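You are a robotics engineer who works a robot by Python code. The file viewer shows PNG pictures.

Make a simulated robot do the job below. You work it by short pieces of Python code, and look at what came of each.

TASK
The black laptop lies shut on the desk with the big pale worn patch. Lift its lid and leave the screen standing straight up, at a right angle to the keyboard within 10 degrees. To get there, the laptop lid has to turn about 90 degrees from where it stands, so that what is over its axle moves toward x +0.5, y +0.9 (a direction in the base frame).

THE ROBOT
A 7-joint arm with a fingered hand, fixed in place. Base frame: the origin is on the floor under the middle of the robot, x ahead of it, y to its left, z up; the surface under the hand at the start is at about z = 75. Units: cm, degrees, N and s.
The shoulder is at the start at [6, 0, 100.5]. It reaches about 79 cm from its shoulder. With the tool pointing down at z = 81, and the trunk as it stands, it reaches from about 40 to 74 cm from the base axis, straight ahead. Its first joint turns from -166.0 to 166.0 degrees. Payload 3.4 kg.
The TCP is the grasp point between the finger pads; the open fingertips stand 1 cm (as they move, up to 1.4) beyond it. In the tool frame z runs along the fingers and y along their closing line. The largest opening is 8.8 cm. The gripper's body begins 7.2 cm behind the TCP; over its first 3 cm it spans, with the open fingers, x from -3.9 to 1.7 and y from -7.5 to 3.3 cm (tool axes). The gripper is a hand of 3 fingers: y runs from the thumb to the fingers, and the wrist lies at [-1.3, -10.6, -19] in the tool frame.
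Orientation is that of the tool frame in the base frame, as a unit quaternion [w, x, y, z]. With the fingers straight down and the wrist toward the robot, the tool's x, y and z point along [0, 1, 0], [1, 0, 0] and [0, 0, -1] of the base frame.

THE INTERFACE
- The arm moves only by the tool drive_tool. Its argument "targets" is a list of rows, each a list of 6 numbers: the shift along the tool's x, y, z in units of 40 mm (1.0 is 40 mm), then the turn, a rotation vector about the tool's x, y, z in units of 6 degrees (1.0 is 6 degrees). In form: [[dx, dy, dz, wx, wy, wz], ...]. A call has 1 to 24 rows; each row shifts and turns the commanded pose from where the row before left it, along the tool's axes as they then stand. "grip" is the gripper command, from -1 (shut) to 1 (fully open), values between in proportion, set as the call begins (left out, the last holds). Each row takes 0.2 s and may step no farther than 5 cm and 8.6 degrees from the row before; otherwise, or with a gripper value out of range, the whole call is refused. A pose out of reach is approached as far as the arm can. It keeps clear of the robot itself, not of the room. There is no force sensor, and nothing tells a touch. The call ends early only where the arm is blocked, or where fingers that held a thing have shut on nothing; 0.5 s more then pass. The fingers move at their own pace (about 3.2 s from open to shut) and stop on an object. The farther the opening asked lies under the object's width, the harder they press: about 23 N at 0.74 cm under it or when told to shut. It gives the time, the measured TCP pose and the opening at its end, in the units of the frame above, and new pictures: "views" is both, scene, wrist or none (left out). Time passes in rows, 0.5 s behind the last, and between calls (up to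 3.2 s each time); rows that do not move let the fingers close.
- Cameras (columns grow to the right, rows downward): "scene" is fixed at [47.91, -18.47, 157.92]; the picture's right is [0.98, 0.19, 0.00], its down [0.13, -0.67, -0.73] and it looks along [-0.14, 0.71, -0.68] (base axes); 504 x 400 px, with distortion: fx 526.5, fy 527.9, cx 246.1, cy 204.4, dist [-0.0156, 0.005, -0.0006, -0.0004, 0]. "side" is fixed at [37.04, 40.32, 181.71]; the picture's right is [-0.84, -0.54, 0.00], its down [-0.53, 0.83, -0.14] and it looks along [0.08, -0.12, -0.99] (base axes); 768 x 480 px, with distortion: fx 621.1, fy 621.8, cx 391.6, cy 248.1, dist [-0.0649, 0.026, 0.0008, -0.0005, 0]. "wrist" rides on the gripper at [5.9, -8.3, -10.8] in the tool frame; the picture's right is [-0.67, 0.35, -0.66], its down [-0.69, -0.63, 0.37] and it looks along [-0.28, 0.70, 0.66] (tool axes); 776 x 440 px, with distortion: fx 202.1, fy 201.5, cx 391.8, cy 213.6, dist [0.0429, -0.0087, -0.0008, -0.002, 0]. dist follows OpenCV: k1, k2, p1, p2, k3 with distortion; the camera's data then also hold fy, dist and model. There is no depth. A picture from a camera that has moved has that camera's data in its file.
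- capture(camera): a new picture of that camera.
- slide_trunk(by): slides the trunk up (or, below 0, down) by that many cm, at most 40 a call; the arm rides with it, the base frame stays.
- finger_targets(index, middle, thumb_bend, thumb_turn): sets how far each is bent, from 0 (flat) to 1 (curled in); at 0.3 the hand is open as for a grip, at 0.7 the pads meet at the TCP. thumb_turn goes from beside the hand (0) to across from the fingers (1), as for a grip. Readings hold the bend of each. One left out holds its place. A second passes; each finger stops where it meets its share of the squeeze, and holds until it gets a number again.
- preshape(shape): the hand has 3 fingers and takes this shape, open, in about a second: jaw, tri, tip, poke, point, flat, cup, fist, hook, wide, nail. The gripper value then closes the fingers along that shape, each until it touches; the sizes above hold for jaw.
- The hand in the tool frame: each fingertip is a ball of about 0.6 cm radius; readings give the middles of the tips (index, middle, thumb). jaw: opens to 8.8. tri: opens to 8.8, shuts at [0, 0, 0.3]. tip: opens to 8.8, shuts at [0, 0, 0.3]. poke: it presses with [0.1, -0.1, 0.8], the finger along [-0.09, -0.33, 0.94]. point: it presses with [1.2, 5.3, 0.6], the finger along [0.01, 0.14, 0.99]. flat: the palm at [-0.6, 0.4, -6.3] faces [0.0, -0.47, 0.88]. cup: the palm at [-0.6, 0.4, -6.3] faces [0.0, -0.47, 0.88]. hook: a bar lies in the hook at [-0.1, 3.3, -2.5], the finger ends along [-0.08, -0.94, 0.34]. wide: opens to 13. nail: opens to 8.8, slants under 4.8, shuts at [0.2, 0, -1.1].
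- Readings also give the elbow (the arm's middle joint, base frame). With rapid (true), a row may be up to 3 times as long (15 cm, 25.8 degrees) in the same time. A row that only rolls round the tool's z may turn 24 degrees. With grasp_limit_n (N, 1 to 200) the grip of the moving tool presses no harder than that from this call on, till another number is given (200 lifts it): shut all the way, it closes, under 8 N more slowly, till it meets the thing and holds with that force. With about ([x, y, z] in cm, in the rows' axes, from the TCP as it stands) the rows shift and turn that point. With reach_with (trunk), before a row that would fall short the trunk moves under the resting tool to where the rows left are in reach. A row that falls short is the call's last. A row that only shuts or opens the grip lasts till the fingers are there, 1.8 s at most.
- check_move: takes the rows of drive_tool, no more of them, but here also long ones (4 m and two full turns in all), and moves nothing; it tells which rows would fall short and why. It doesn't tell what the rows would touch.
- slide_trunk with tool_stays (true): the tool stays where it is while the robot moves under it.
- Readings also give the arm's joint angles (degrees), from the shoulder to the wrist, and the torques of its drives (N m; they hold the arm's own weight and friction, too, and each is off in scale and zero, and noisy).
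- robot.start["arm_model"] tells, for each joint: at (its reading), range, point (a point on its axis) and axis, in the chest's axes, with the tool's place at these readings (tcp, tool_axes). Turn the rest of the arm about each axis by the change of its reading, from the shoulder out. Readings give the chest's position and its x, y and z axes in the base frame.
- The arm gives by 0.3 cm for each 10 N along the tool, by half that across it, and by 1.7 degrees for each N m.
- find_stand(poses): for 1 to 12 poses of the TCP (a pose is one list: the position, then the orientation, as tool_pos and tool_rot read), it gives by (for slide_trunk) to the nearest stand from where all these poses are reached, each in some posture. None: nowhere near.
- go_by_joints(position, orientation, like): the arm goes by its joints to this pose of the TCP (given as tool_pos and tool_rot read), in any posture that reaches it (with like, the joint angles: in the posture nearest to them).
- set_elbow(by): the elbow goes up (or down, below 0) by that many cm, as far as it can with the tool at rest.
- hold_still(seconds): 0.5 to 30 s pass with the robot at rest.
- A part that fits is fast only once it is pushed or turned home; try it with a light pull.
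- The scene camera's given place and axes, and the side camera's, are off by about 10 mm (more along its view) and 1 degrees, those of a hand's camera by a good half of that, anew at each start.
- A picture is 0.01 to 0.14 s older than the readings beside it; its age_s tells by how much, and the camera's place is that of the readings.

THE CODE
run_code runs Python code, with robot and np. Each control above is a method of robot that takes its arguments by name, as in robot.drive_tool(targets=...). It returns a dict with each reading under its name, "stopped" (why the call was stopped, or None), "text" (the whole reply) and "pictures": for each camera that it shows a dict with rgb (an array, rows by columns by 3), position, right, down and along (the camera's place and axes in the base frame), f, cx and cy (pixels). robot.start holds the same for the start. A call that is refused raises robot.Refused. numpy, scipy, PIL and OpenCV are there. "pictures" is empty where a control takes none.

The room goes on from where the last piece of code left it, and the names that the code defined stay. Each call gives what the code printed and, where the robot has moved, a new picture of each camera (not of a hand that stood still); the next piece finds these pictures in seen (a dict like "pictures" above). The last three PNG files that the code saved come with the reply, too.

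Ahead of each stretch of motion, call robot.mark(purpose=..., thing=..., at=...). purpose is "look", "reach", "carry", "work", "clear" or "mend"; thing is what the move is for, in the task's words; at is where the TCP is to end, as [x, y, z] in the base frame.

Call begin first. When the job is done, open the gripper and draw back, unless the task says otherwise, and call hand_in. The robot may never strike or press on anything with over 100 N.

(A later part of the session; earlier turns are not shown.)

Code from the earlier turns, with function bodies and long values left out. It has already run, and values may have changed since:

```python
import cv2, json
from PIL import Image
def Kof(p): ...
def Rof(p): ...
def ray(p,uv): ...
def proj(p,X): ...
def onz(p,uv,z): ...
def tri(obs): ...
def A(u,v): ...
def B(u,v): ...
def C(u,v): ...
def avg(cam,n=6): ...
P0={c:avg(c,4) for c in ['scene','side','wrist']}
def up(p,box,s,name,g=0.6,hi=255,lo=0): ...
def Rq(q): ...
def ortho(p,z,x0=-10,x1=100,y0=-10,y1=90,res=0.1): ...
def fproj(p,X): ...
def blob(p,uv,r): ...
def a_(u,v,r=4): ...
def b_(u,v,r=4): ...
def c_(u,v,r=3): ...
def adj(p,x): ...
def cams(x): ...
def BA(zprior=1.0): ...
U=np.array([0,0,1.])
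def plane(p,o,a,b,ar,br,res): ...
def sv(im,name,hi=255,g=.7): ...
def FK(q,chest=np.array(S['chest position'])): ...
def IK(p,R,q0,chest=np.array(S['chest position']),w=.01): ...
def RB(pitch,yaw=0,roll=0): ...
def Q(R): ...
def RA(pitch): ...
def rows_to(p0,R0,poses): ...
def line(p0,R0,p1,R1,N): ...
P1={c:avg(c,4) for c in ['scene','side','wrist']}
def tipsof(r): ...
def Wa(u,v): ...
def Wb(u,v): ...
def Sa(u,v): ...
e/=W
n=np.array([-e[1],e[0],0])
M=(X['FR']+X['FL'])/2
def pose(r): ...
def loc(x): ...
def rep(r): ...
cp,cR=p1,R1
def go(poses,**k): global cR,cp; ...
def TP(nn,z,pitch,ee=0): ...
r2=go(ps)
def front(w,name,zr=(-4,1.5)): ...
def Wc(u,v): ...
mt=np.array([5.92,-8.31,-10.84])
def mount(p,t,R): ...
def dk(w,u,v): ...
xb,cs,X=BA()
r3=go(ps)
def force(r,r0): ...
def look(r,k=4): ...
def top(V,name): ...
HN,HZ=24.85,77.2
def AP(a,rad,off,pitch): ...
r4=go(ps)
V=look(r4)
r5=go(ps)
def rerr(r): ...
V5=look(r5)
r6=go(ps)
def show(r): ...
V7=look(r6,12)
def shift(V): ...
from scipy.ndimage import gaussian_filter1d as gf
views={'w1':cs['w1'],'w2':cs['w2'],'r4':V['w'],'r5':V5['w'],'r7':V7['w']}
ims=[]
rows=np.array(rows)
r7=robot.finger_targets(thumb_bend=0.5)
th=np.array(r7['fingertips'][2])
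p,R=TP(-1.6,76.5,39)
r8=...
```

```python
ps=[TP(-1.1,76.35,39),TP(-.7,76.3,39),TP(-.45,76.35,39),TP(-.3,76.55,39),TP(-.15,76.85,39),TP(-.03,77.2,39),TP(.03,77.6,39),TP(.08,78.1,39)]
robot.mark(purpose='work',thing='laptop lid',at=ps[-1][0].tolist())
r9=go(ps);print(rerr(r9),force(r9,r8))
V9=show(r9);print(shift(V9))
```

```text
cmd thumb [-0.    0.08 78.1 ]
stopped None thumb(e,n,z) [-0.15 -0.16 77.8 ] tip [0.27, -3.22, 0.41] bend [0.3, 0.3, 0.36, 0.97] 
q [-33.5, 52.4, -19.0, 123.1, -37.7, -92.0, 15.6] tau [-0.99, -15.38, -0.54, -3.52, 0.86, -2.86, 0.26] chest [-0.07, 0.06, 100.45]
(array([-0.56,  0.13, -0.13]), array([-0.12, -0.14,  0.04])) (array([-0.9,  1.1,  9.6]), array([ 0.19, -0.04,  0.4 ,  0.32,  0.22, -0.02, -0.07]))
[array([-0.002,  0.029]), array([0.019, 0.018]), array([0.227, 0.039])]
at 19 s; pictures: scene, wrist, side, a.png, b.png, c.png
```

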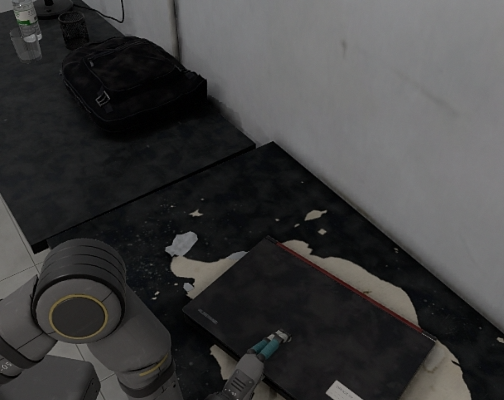

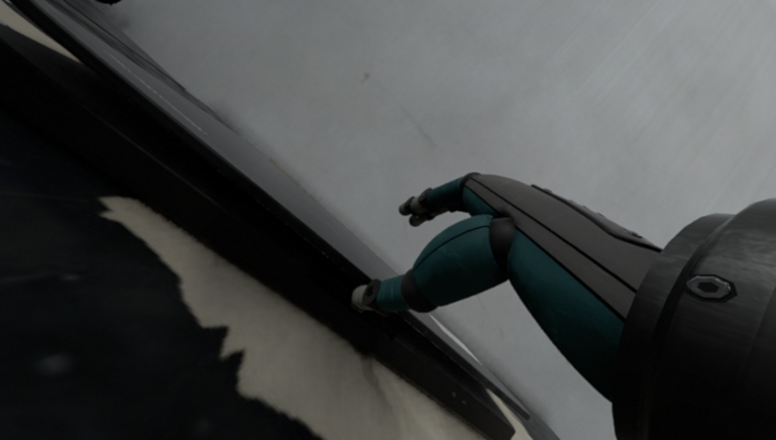

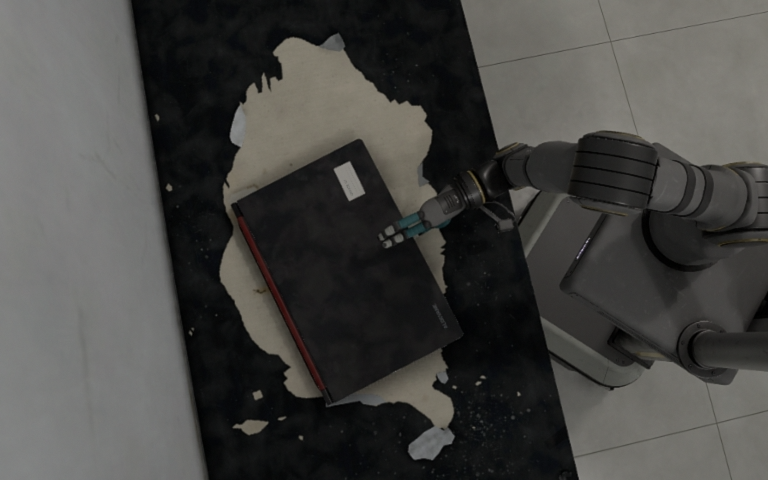

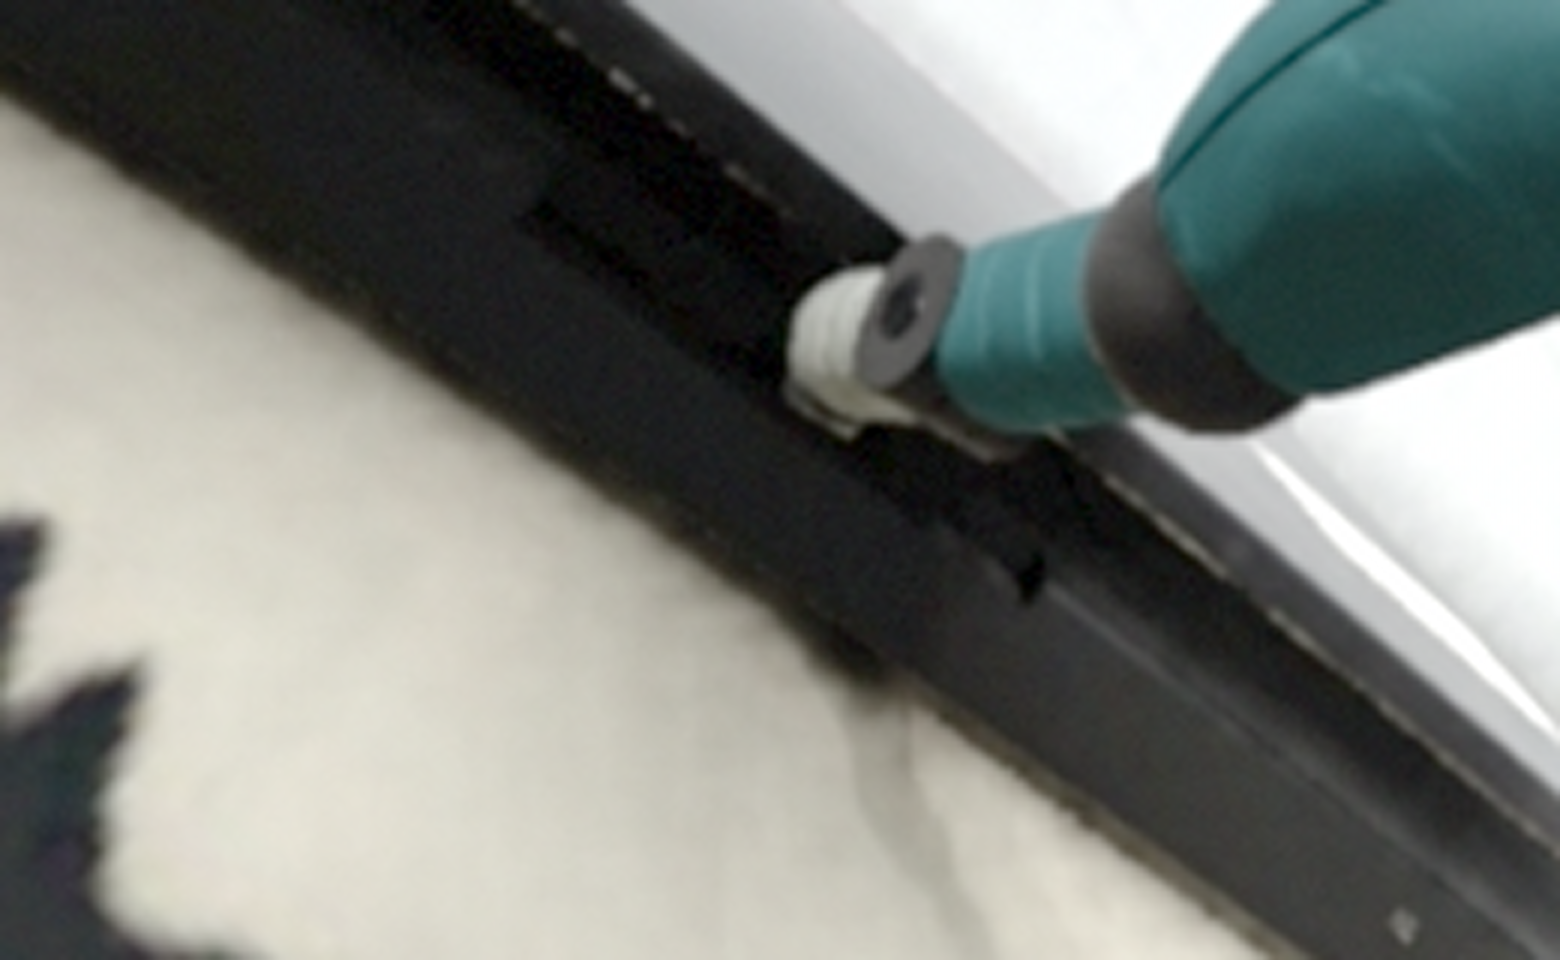

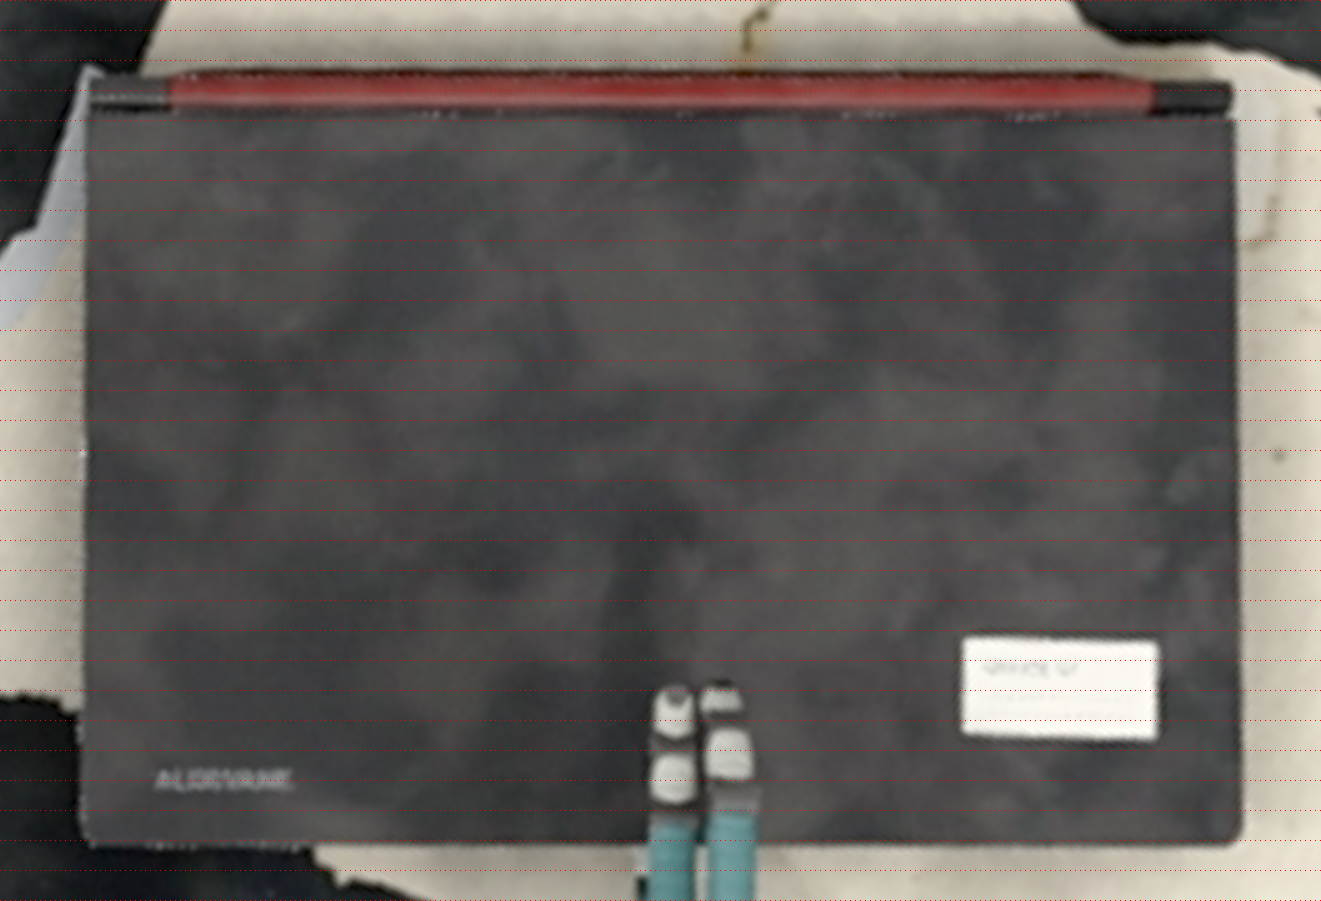

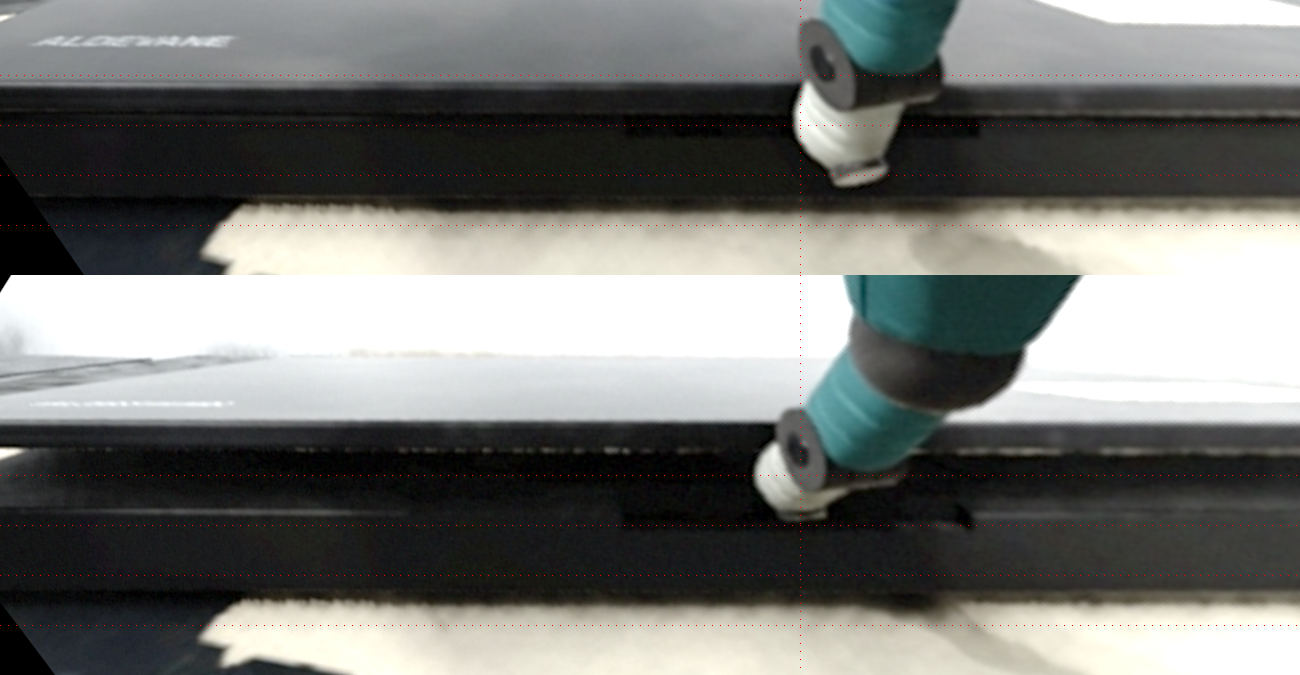

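```python
def rad(a): return np.interp(a,[2,10,30,45,90],[24.79,24.55,24.15,23.95,23.55])
def pit(a): return np.interp(a,[0,45,90],[39,39,50])
ps=[AP(a,rad(a),0,pit(a)) for a in [3.5,5.5,8,11,14,17,20,23,26,29,32,35,38,41,44,46.5,48]]
robot.mark(purpose='work',thing='laptop lid',at=ps[-1][0].tolist())
r10=go(ps);print(rerr(r10))
V10=look(r10)
def overlay(V,ang,dn=0):
    a=np.radians(ang);Hh=M+(HN+dn)*n;Hh[2]=HZ
    u=-n*np.cos(a)+U*np.sin(a);v=n*np.sin(a)+U*np.cos(a)
    pts=[Hh+s*19.1*e+l*u+o*v-.1*e for s in(-1,1) for l in (1,12,25.0) for o in(-.1,.54)]
    pts+=[M+s*19.1*e-.1*e+(dn+.1)*n-.8*U for s in(-1,1)]
    for c,b,s,nm in(('scene',(160,90,504,400),4,'a.png'),('side',(150,100,490,450),3.5,'b.png')):
        im=up(V[c],b,s,None,hi=150).copy()
        for uv in fproj(V[c],pts): cv2.circle(im,(int((uv[0]-b[0]+.5)*s),int((uv[1]-b[1]+.5)*s)),2,(0,255,0),-1)
        Image.fromarray(im).save(nm)
    up(V['w'],(0,0,776,440),2,'c.png',hi=150)
overlay(V10,49)
```

```text
cmd thumb [ 0.    8.84 94.98]
stopped None thumb(e,n,z) [ 0.02  8.84 95.1 ] tip [0.28, -2.86, 0.29] bend [0.3, 0.3, 0.53, 0.98] 
q [-42.3, 24.7, -20.9, 116.5, -43.4, -60.9, 33.2] tau [-0.81, -11.51, -0.54, -4.96, 0.86, -1.53, 0.22] chest [0.03, 0.11, 100.47]
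(array([-0.32, -0.  , -0.13]), array([ 0.06, -0.06,  0.12]))
at 23 s; pictures: scene, wrist, side, a.png, b.png, c.png
```

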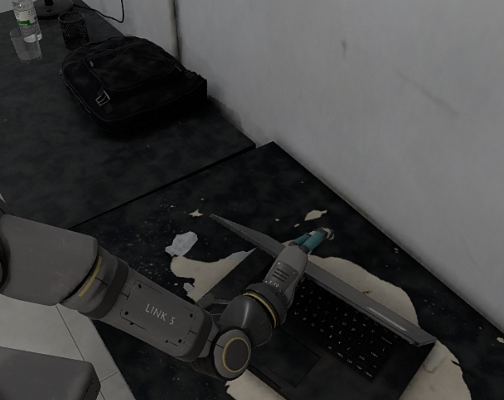

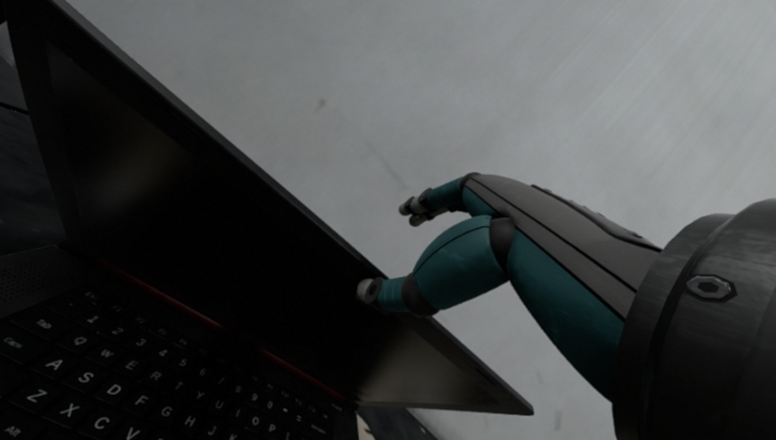

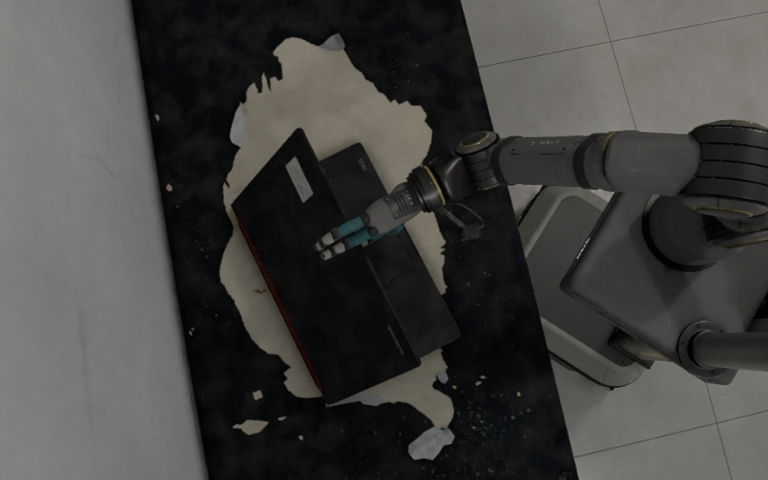

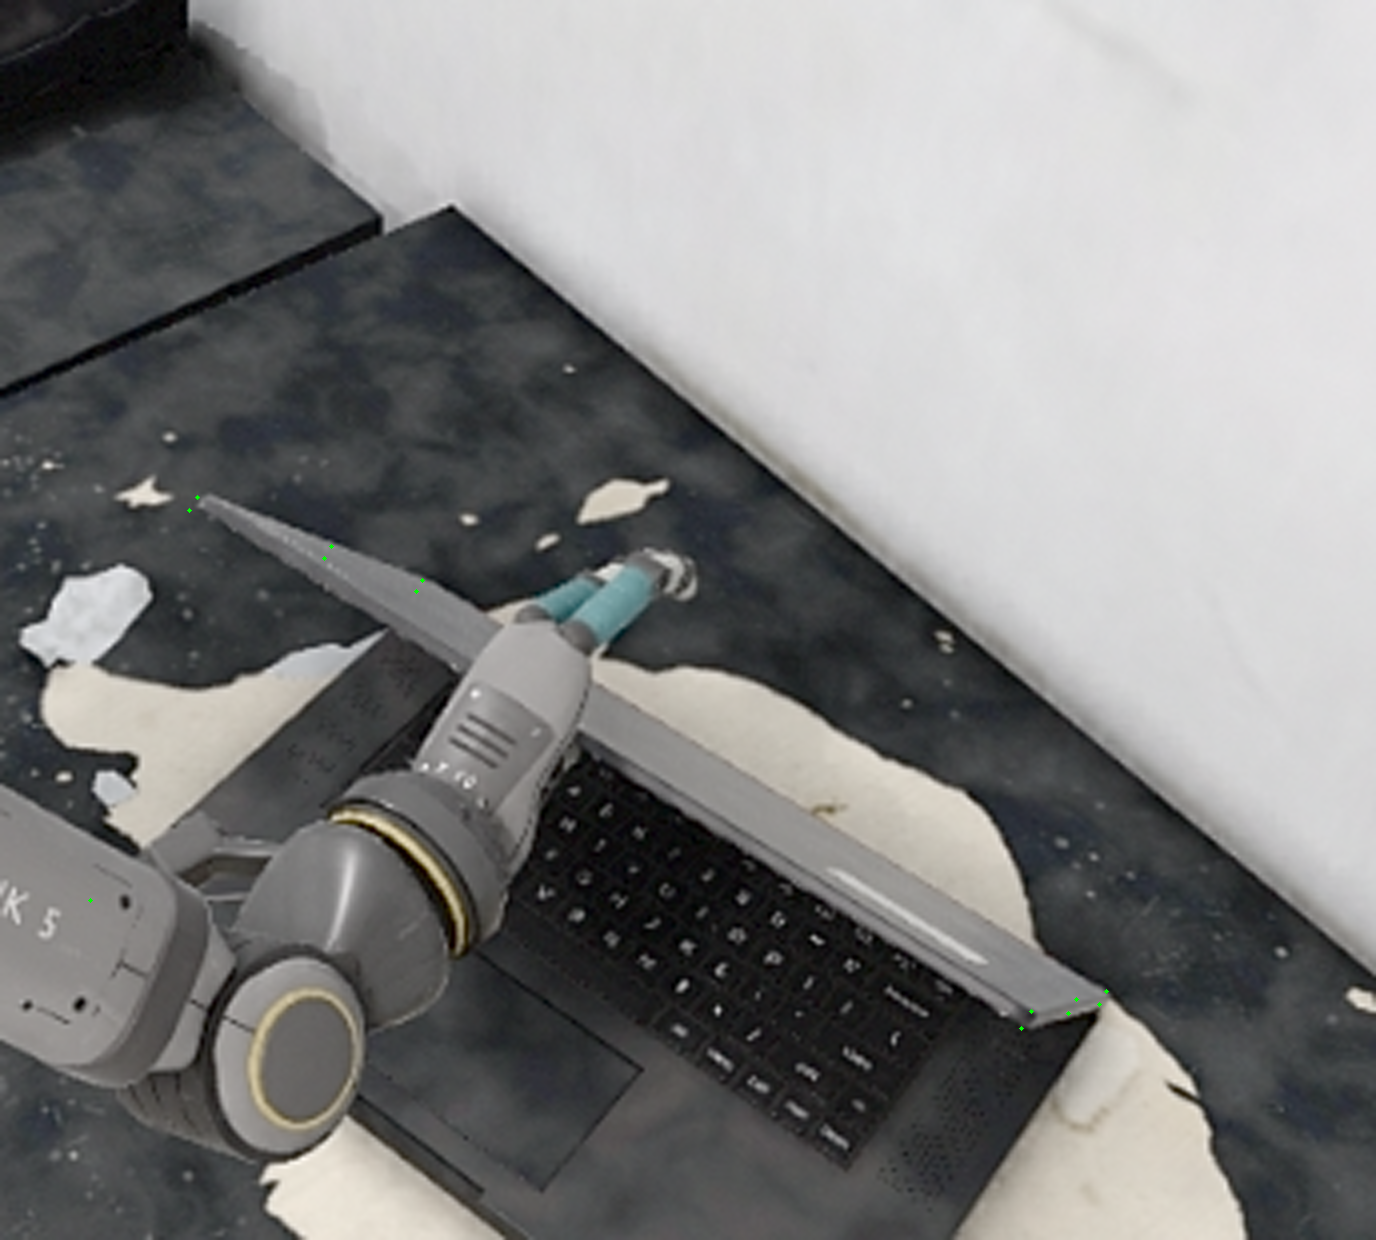

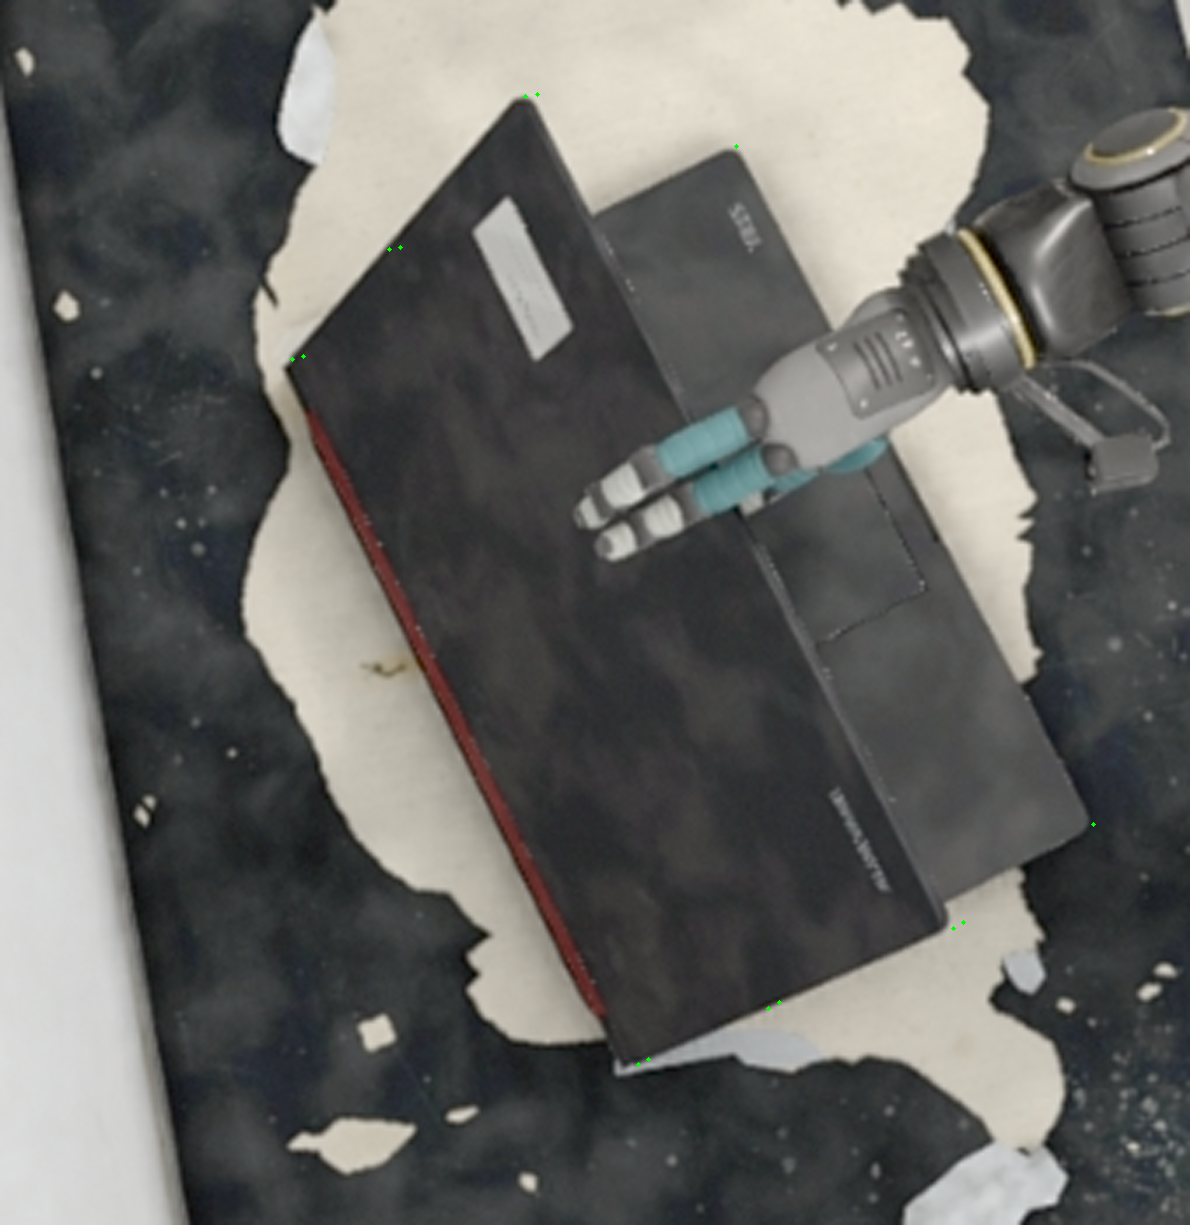

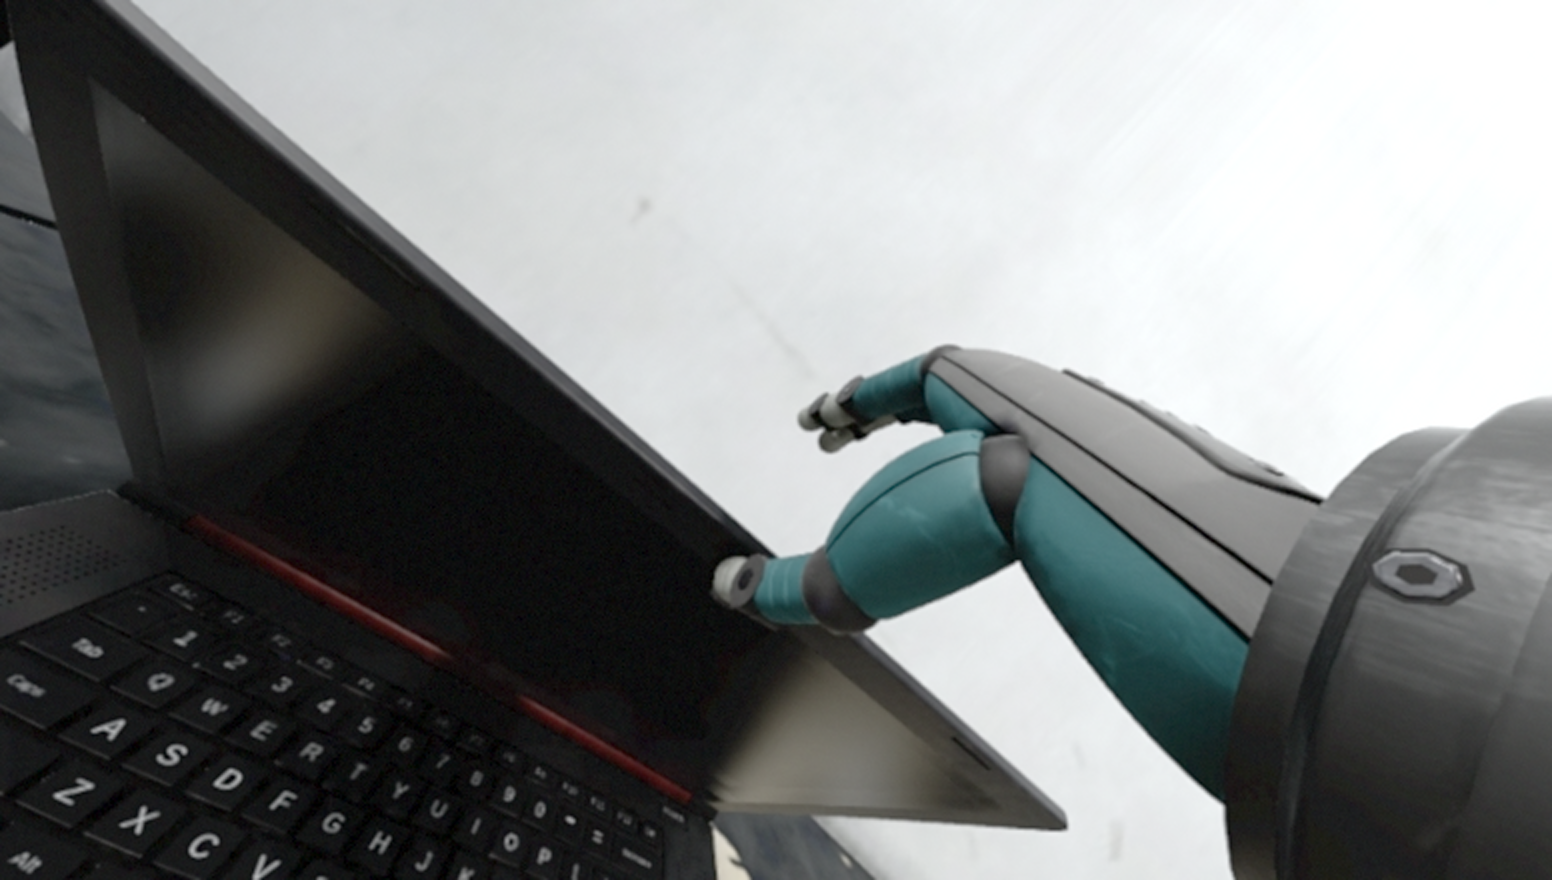

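```python
ps=[AP(a,rad(a),0,pit(a)) for a in [49.5,52,55,58,61,64,67,70,73,76,79,82,85,87.2,88.5]]
robot.mark(purpose='work',thing='laptop lid',at=ps[-1][0].tolist())
r11=go(ps);print(rerr(r11))
V11=look(r11);overlay(V11,90)
```

```text
cmd thumb [  0.    24.23 100.76]
stopped None thumb(e,n,z) [  0.11  24.68 101.13] tip [0.26, -2.49, 0.24] bend [0.3, 0.3, 0.55, 0.98] 
q [-45.7, 43.7, -18.3, 66.3, -71.5, -31.2, 76.1] tau [-1.04, -14.9, -0.65, -4.79, 0.83, -0.27, 0.11] chest [0.06, 0.15, 100.5]
(array([-0.19,  0.14, -0.28]), array([0.14, 0.14, 0.1 ]))
at 26 s; pictures: scene, wrist, side, a.png, b.png, c.png
```

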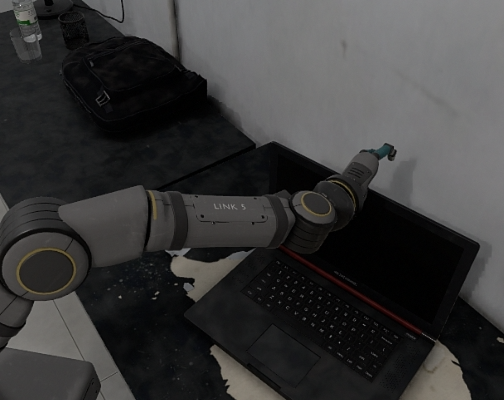

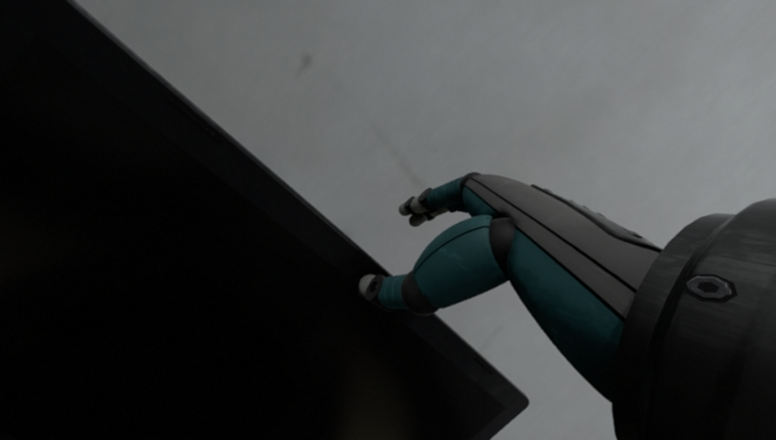

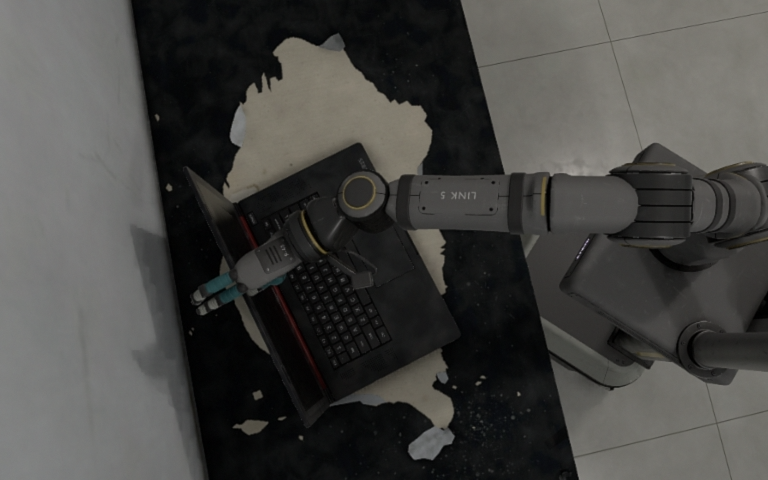

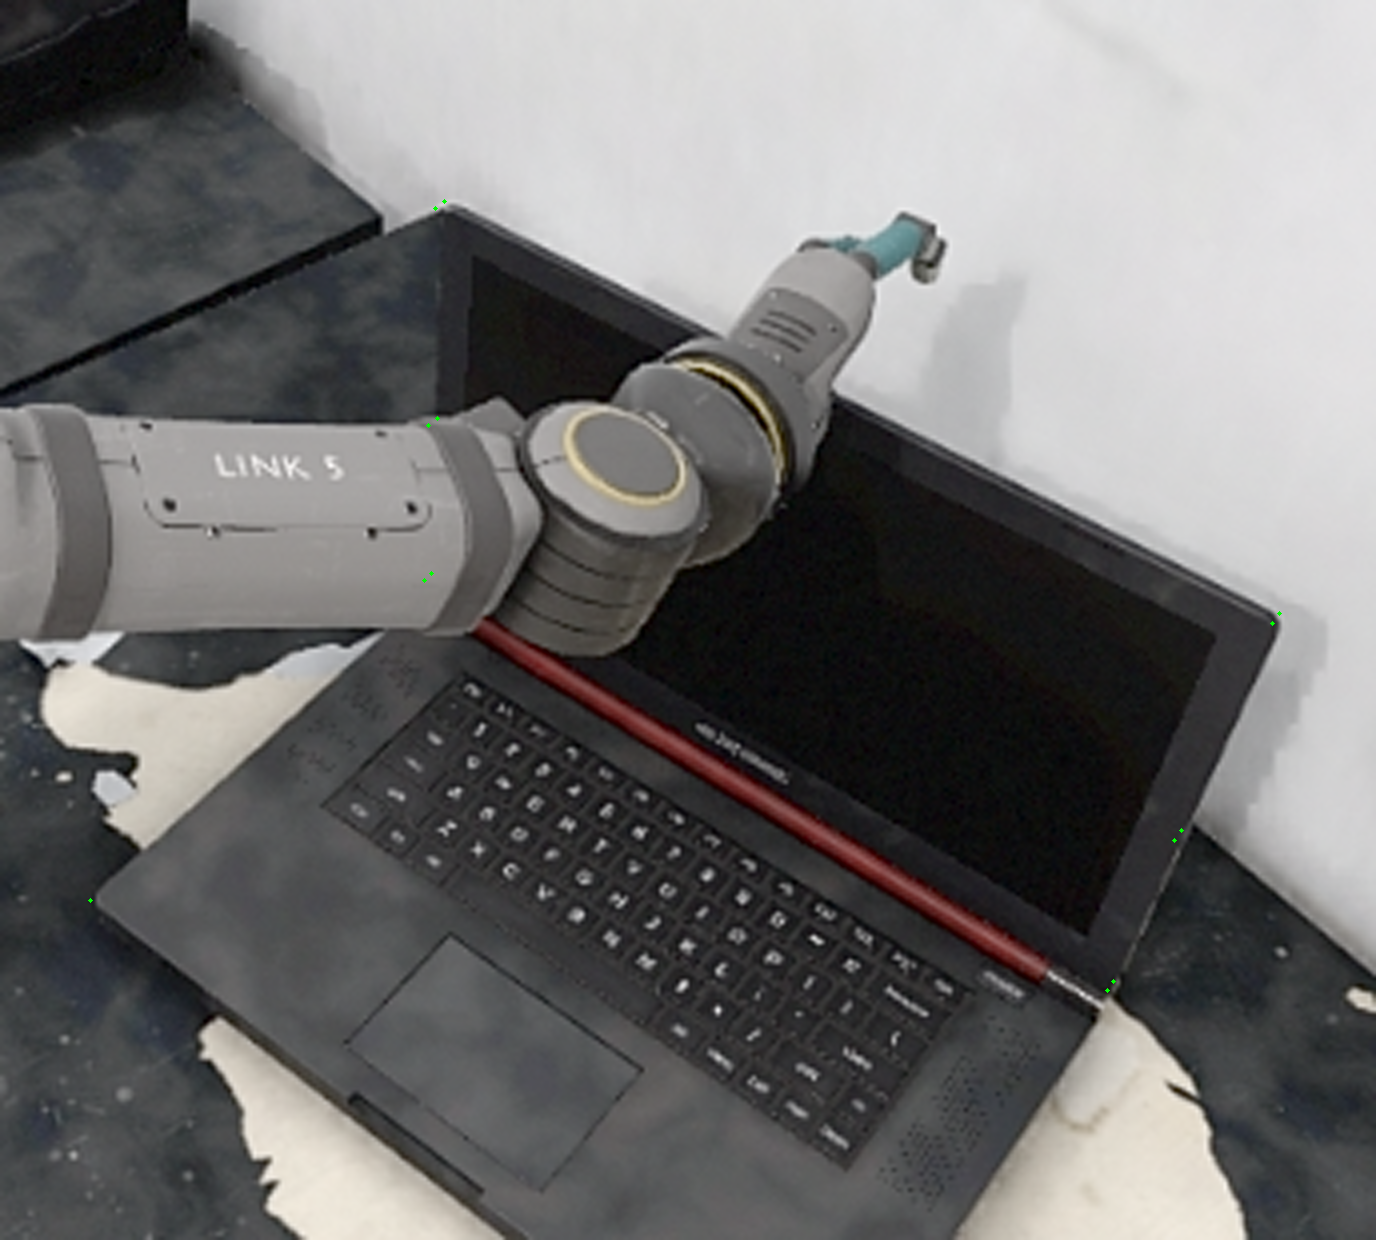

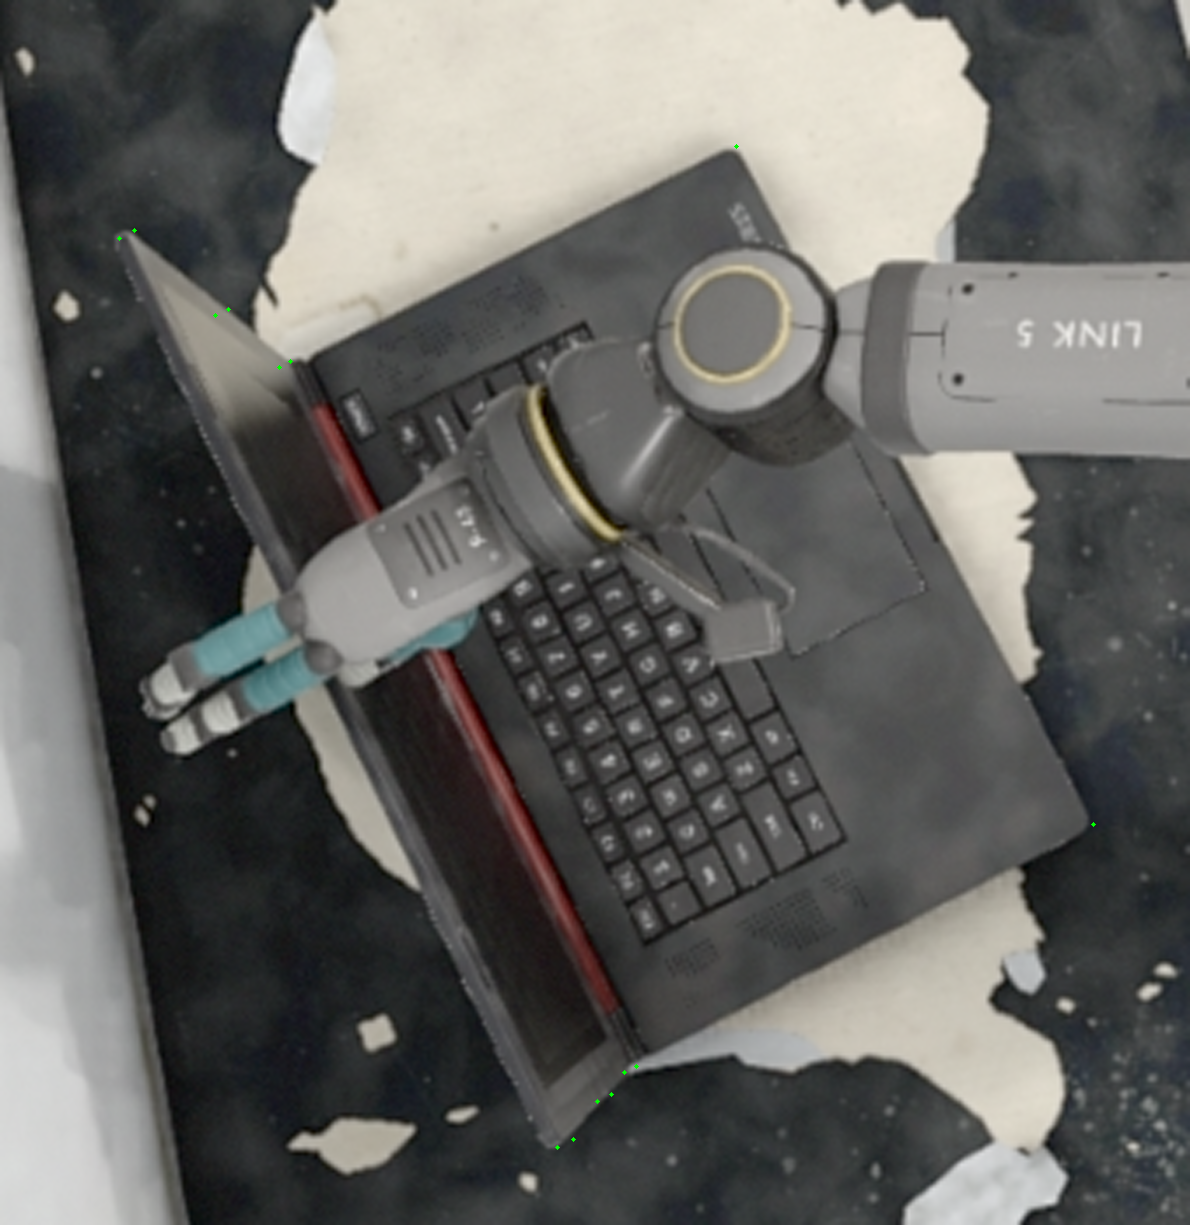

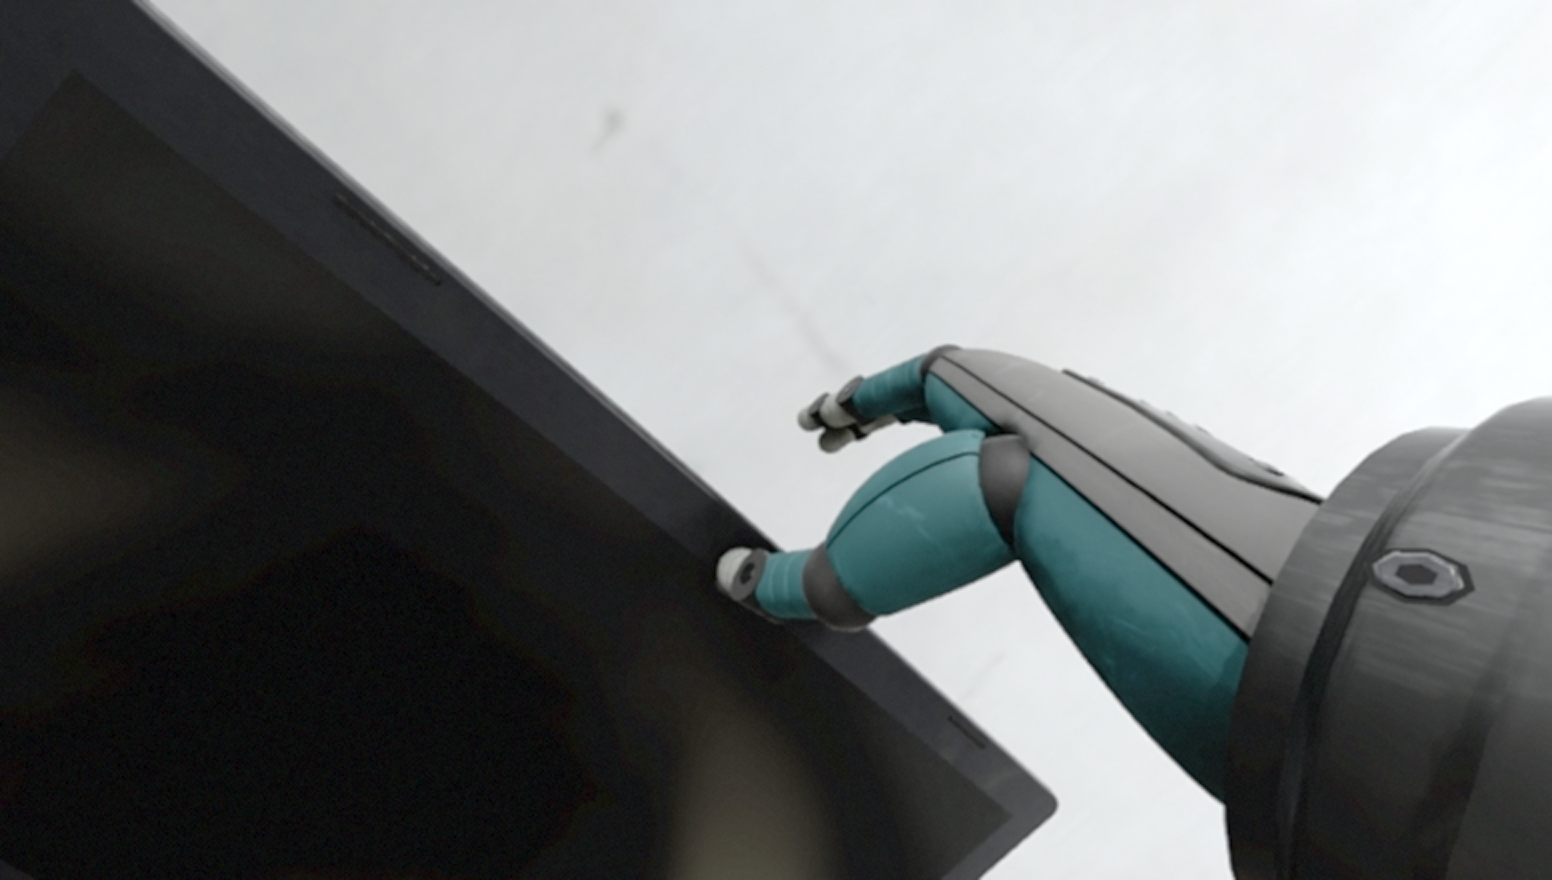

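```python
ps=[TP(23.5,100.9,50),TP(22,101.5,50),TP(19.8,102.6,50),TP(17.2,104,50),TP(14.5,105.3,50),TP(12,106.5,50),TP(10,107.4,50),TP(9,107.8,50)]
print(robot.check_move(targets=rows_to(cp,cR,ps))['text'])
robot.mark(purpose='clear',thing='laptop lid',at=ps[-1][0].tolist())
r12=go(ps,grip=1);print(r12['text'])
V12=look(r12);overlay(V12,90)
```

```text
every row is in reach
fingertips at the last pose, as now bent (base frame): [[50.5, 37.8, 112.9], [51.7, 37.2, 112.8], [47.8, 32.8, 108.0]]
cmd thumb [  0.    9.  107.8]
stopped None thumb(e,n,z) [  0.14   7.39 106.54] tip [0.04, -5.06, 0.15] bend [0.3, 0.3, 0.29, 0.97] 
q [-44.7, 9.4, -21.5, 102.3, -80.2, -37.2, 72.4] tau [-0.14, -9.1, -0.79, -4.26, 0.51, -0.43, 0.14] chest [0.03, 0.13, 100.5]
clock: 28.3
tool_pos: [48.94, 34.25, 109.9]
tool_rot: [0.088, 0.242, 0.908, 0.33]
gripper_width: 8.68
shape: jaw
bend: [0.3, 0.3, 0.29, 0.97]
fingertips: [[0.52, 5.05, 0.21], [-0.87, 4.98, 0.32], [0.04, -5.06, 0.15]]
joint angles: [-44.7, 9.4, -21.5, 102.3, -80.2, -37.2, 72.4]
joint torques: [-0.14, -9.1, -0.79, -4.26, 0.51, -0.43, 0.14]
elbow: [12.05, 4.15, 125.46]
joints allow a turn about the tool's z of: [40.0, -100.0]
trunk travel left (down, up): [-47.8, 11.2]
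chest position: [0.03, 0.13, 100.5]
chest axes: [[1.0, 0.0, 0.0005], [0.0, 1.0, -0.0008], [-0.0005, 0.0008, 1.0]]
at 28 s; pictures: scene, wrist, side, a.png, b.png, c.png
```

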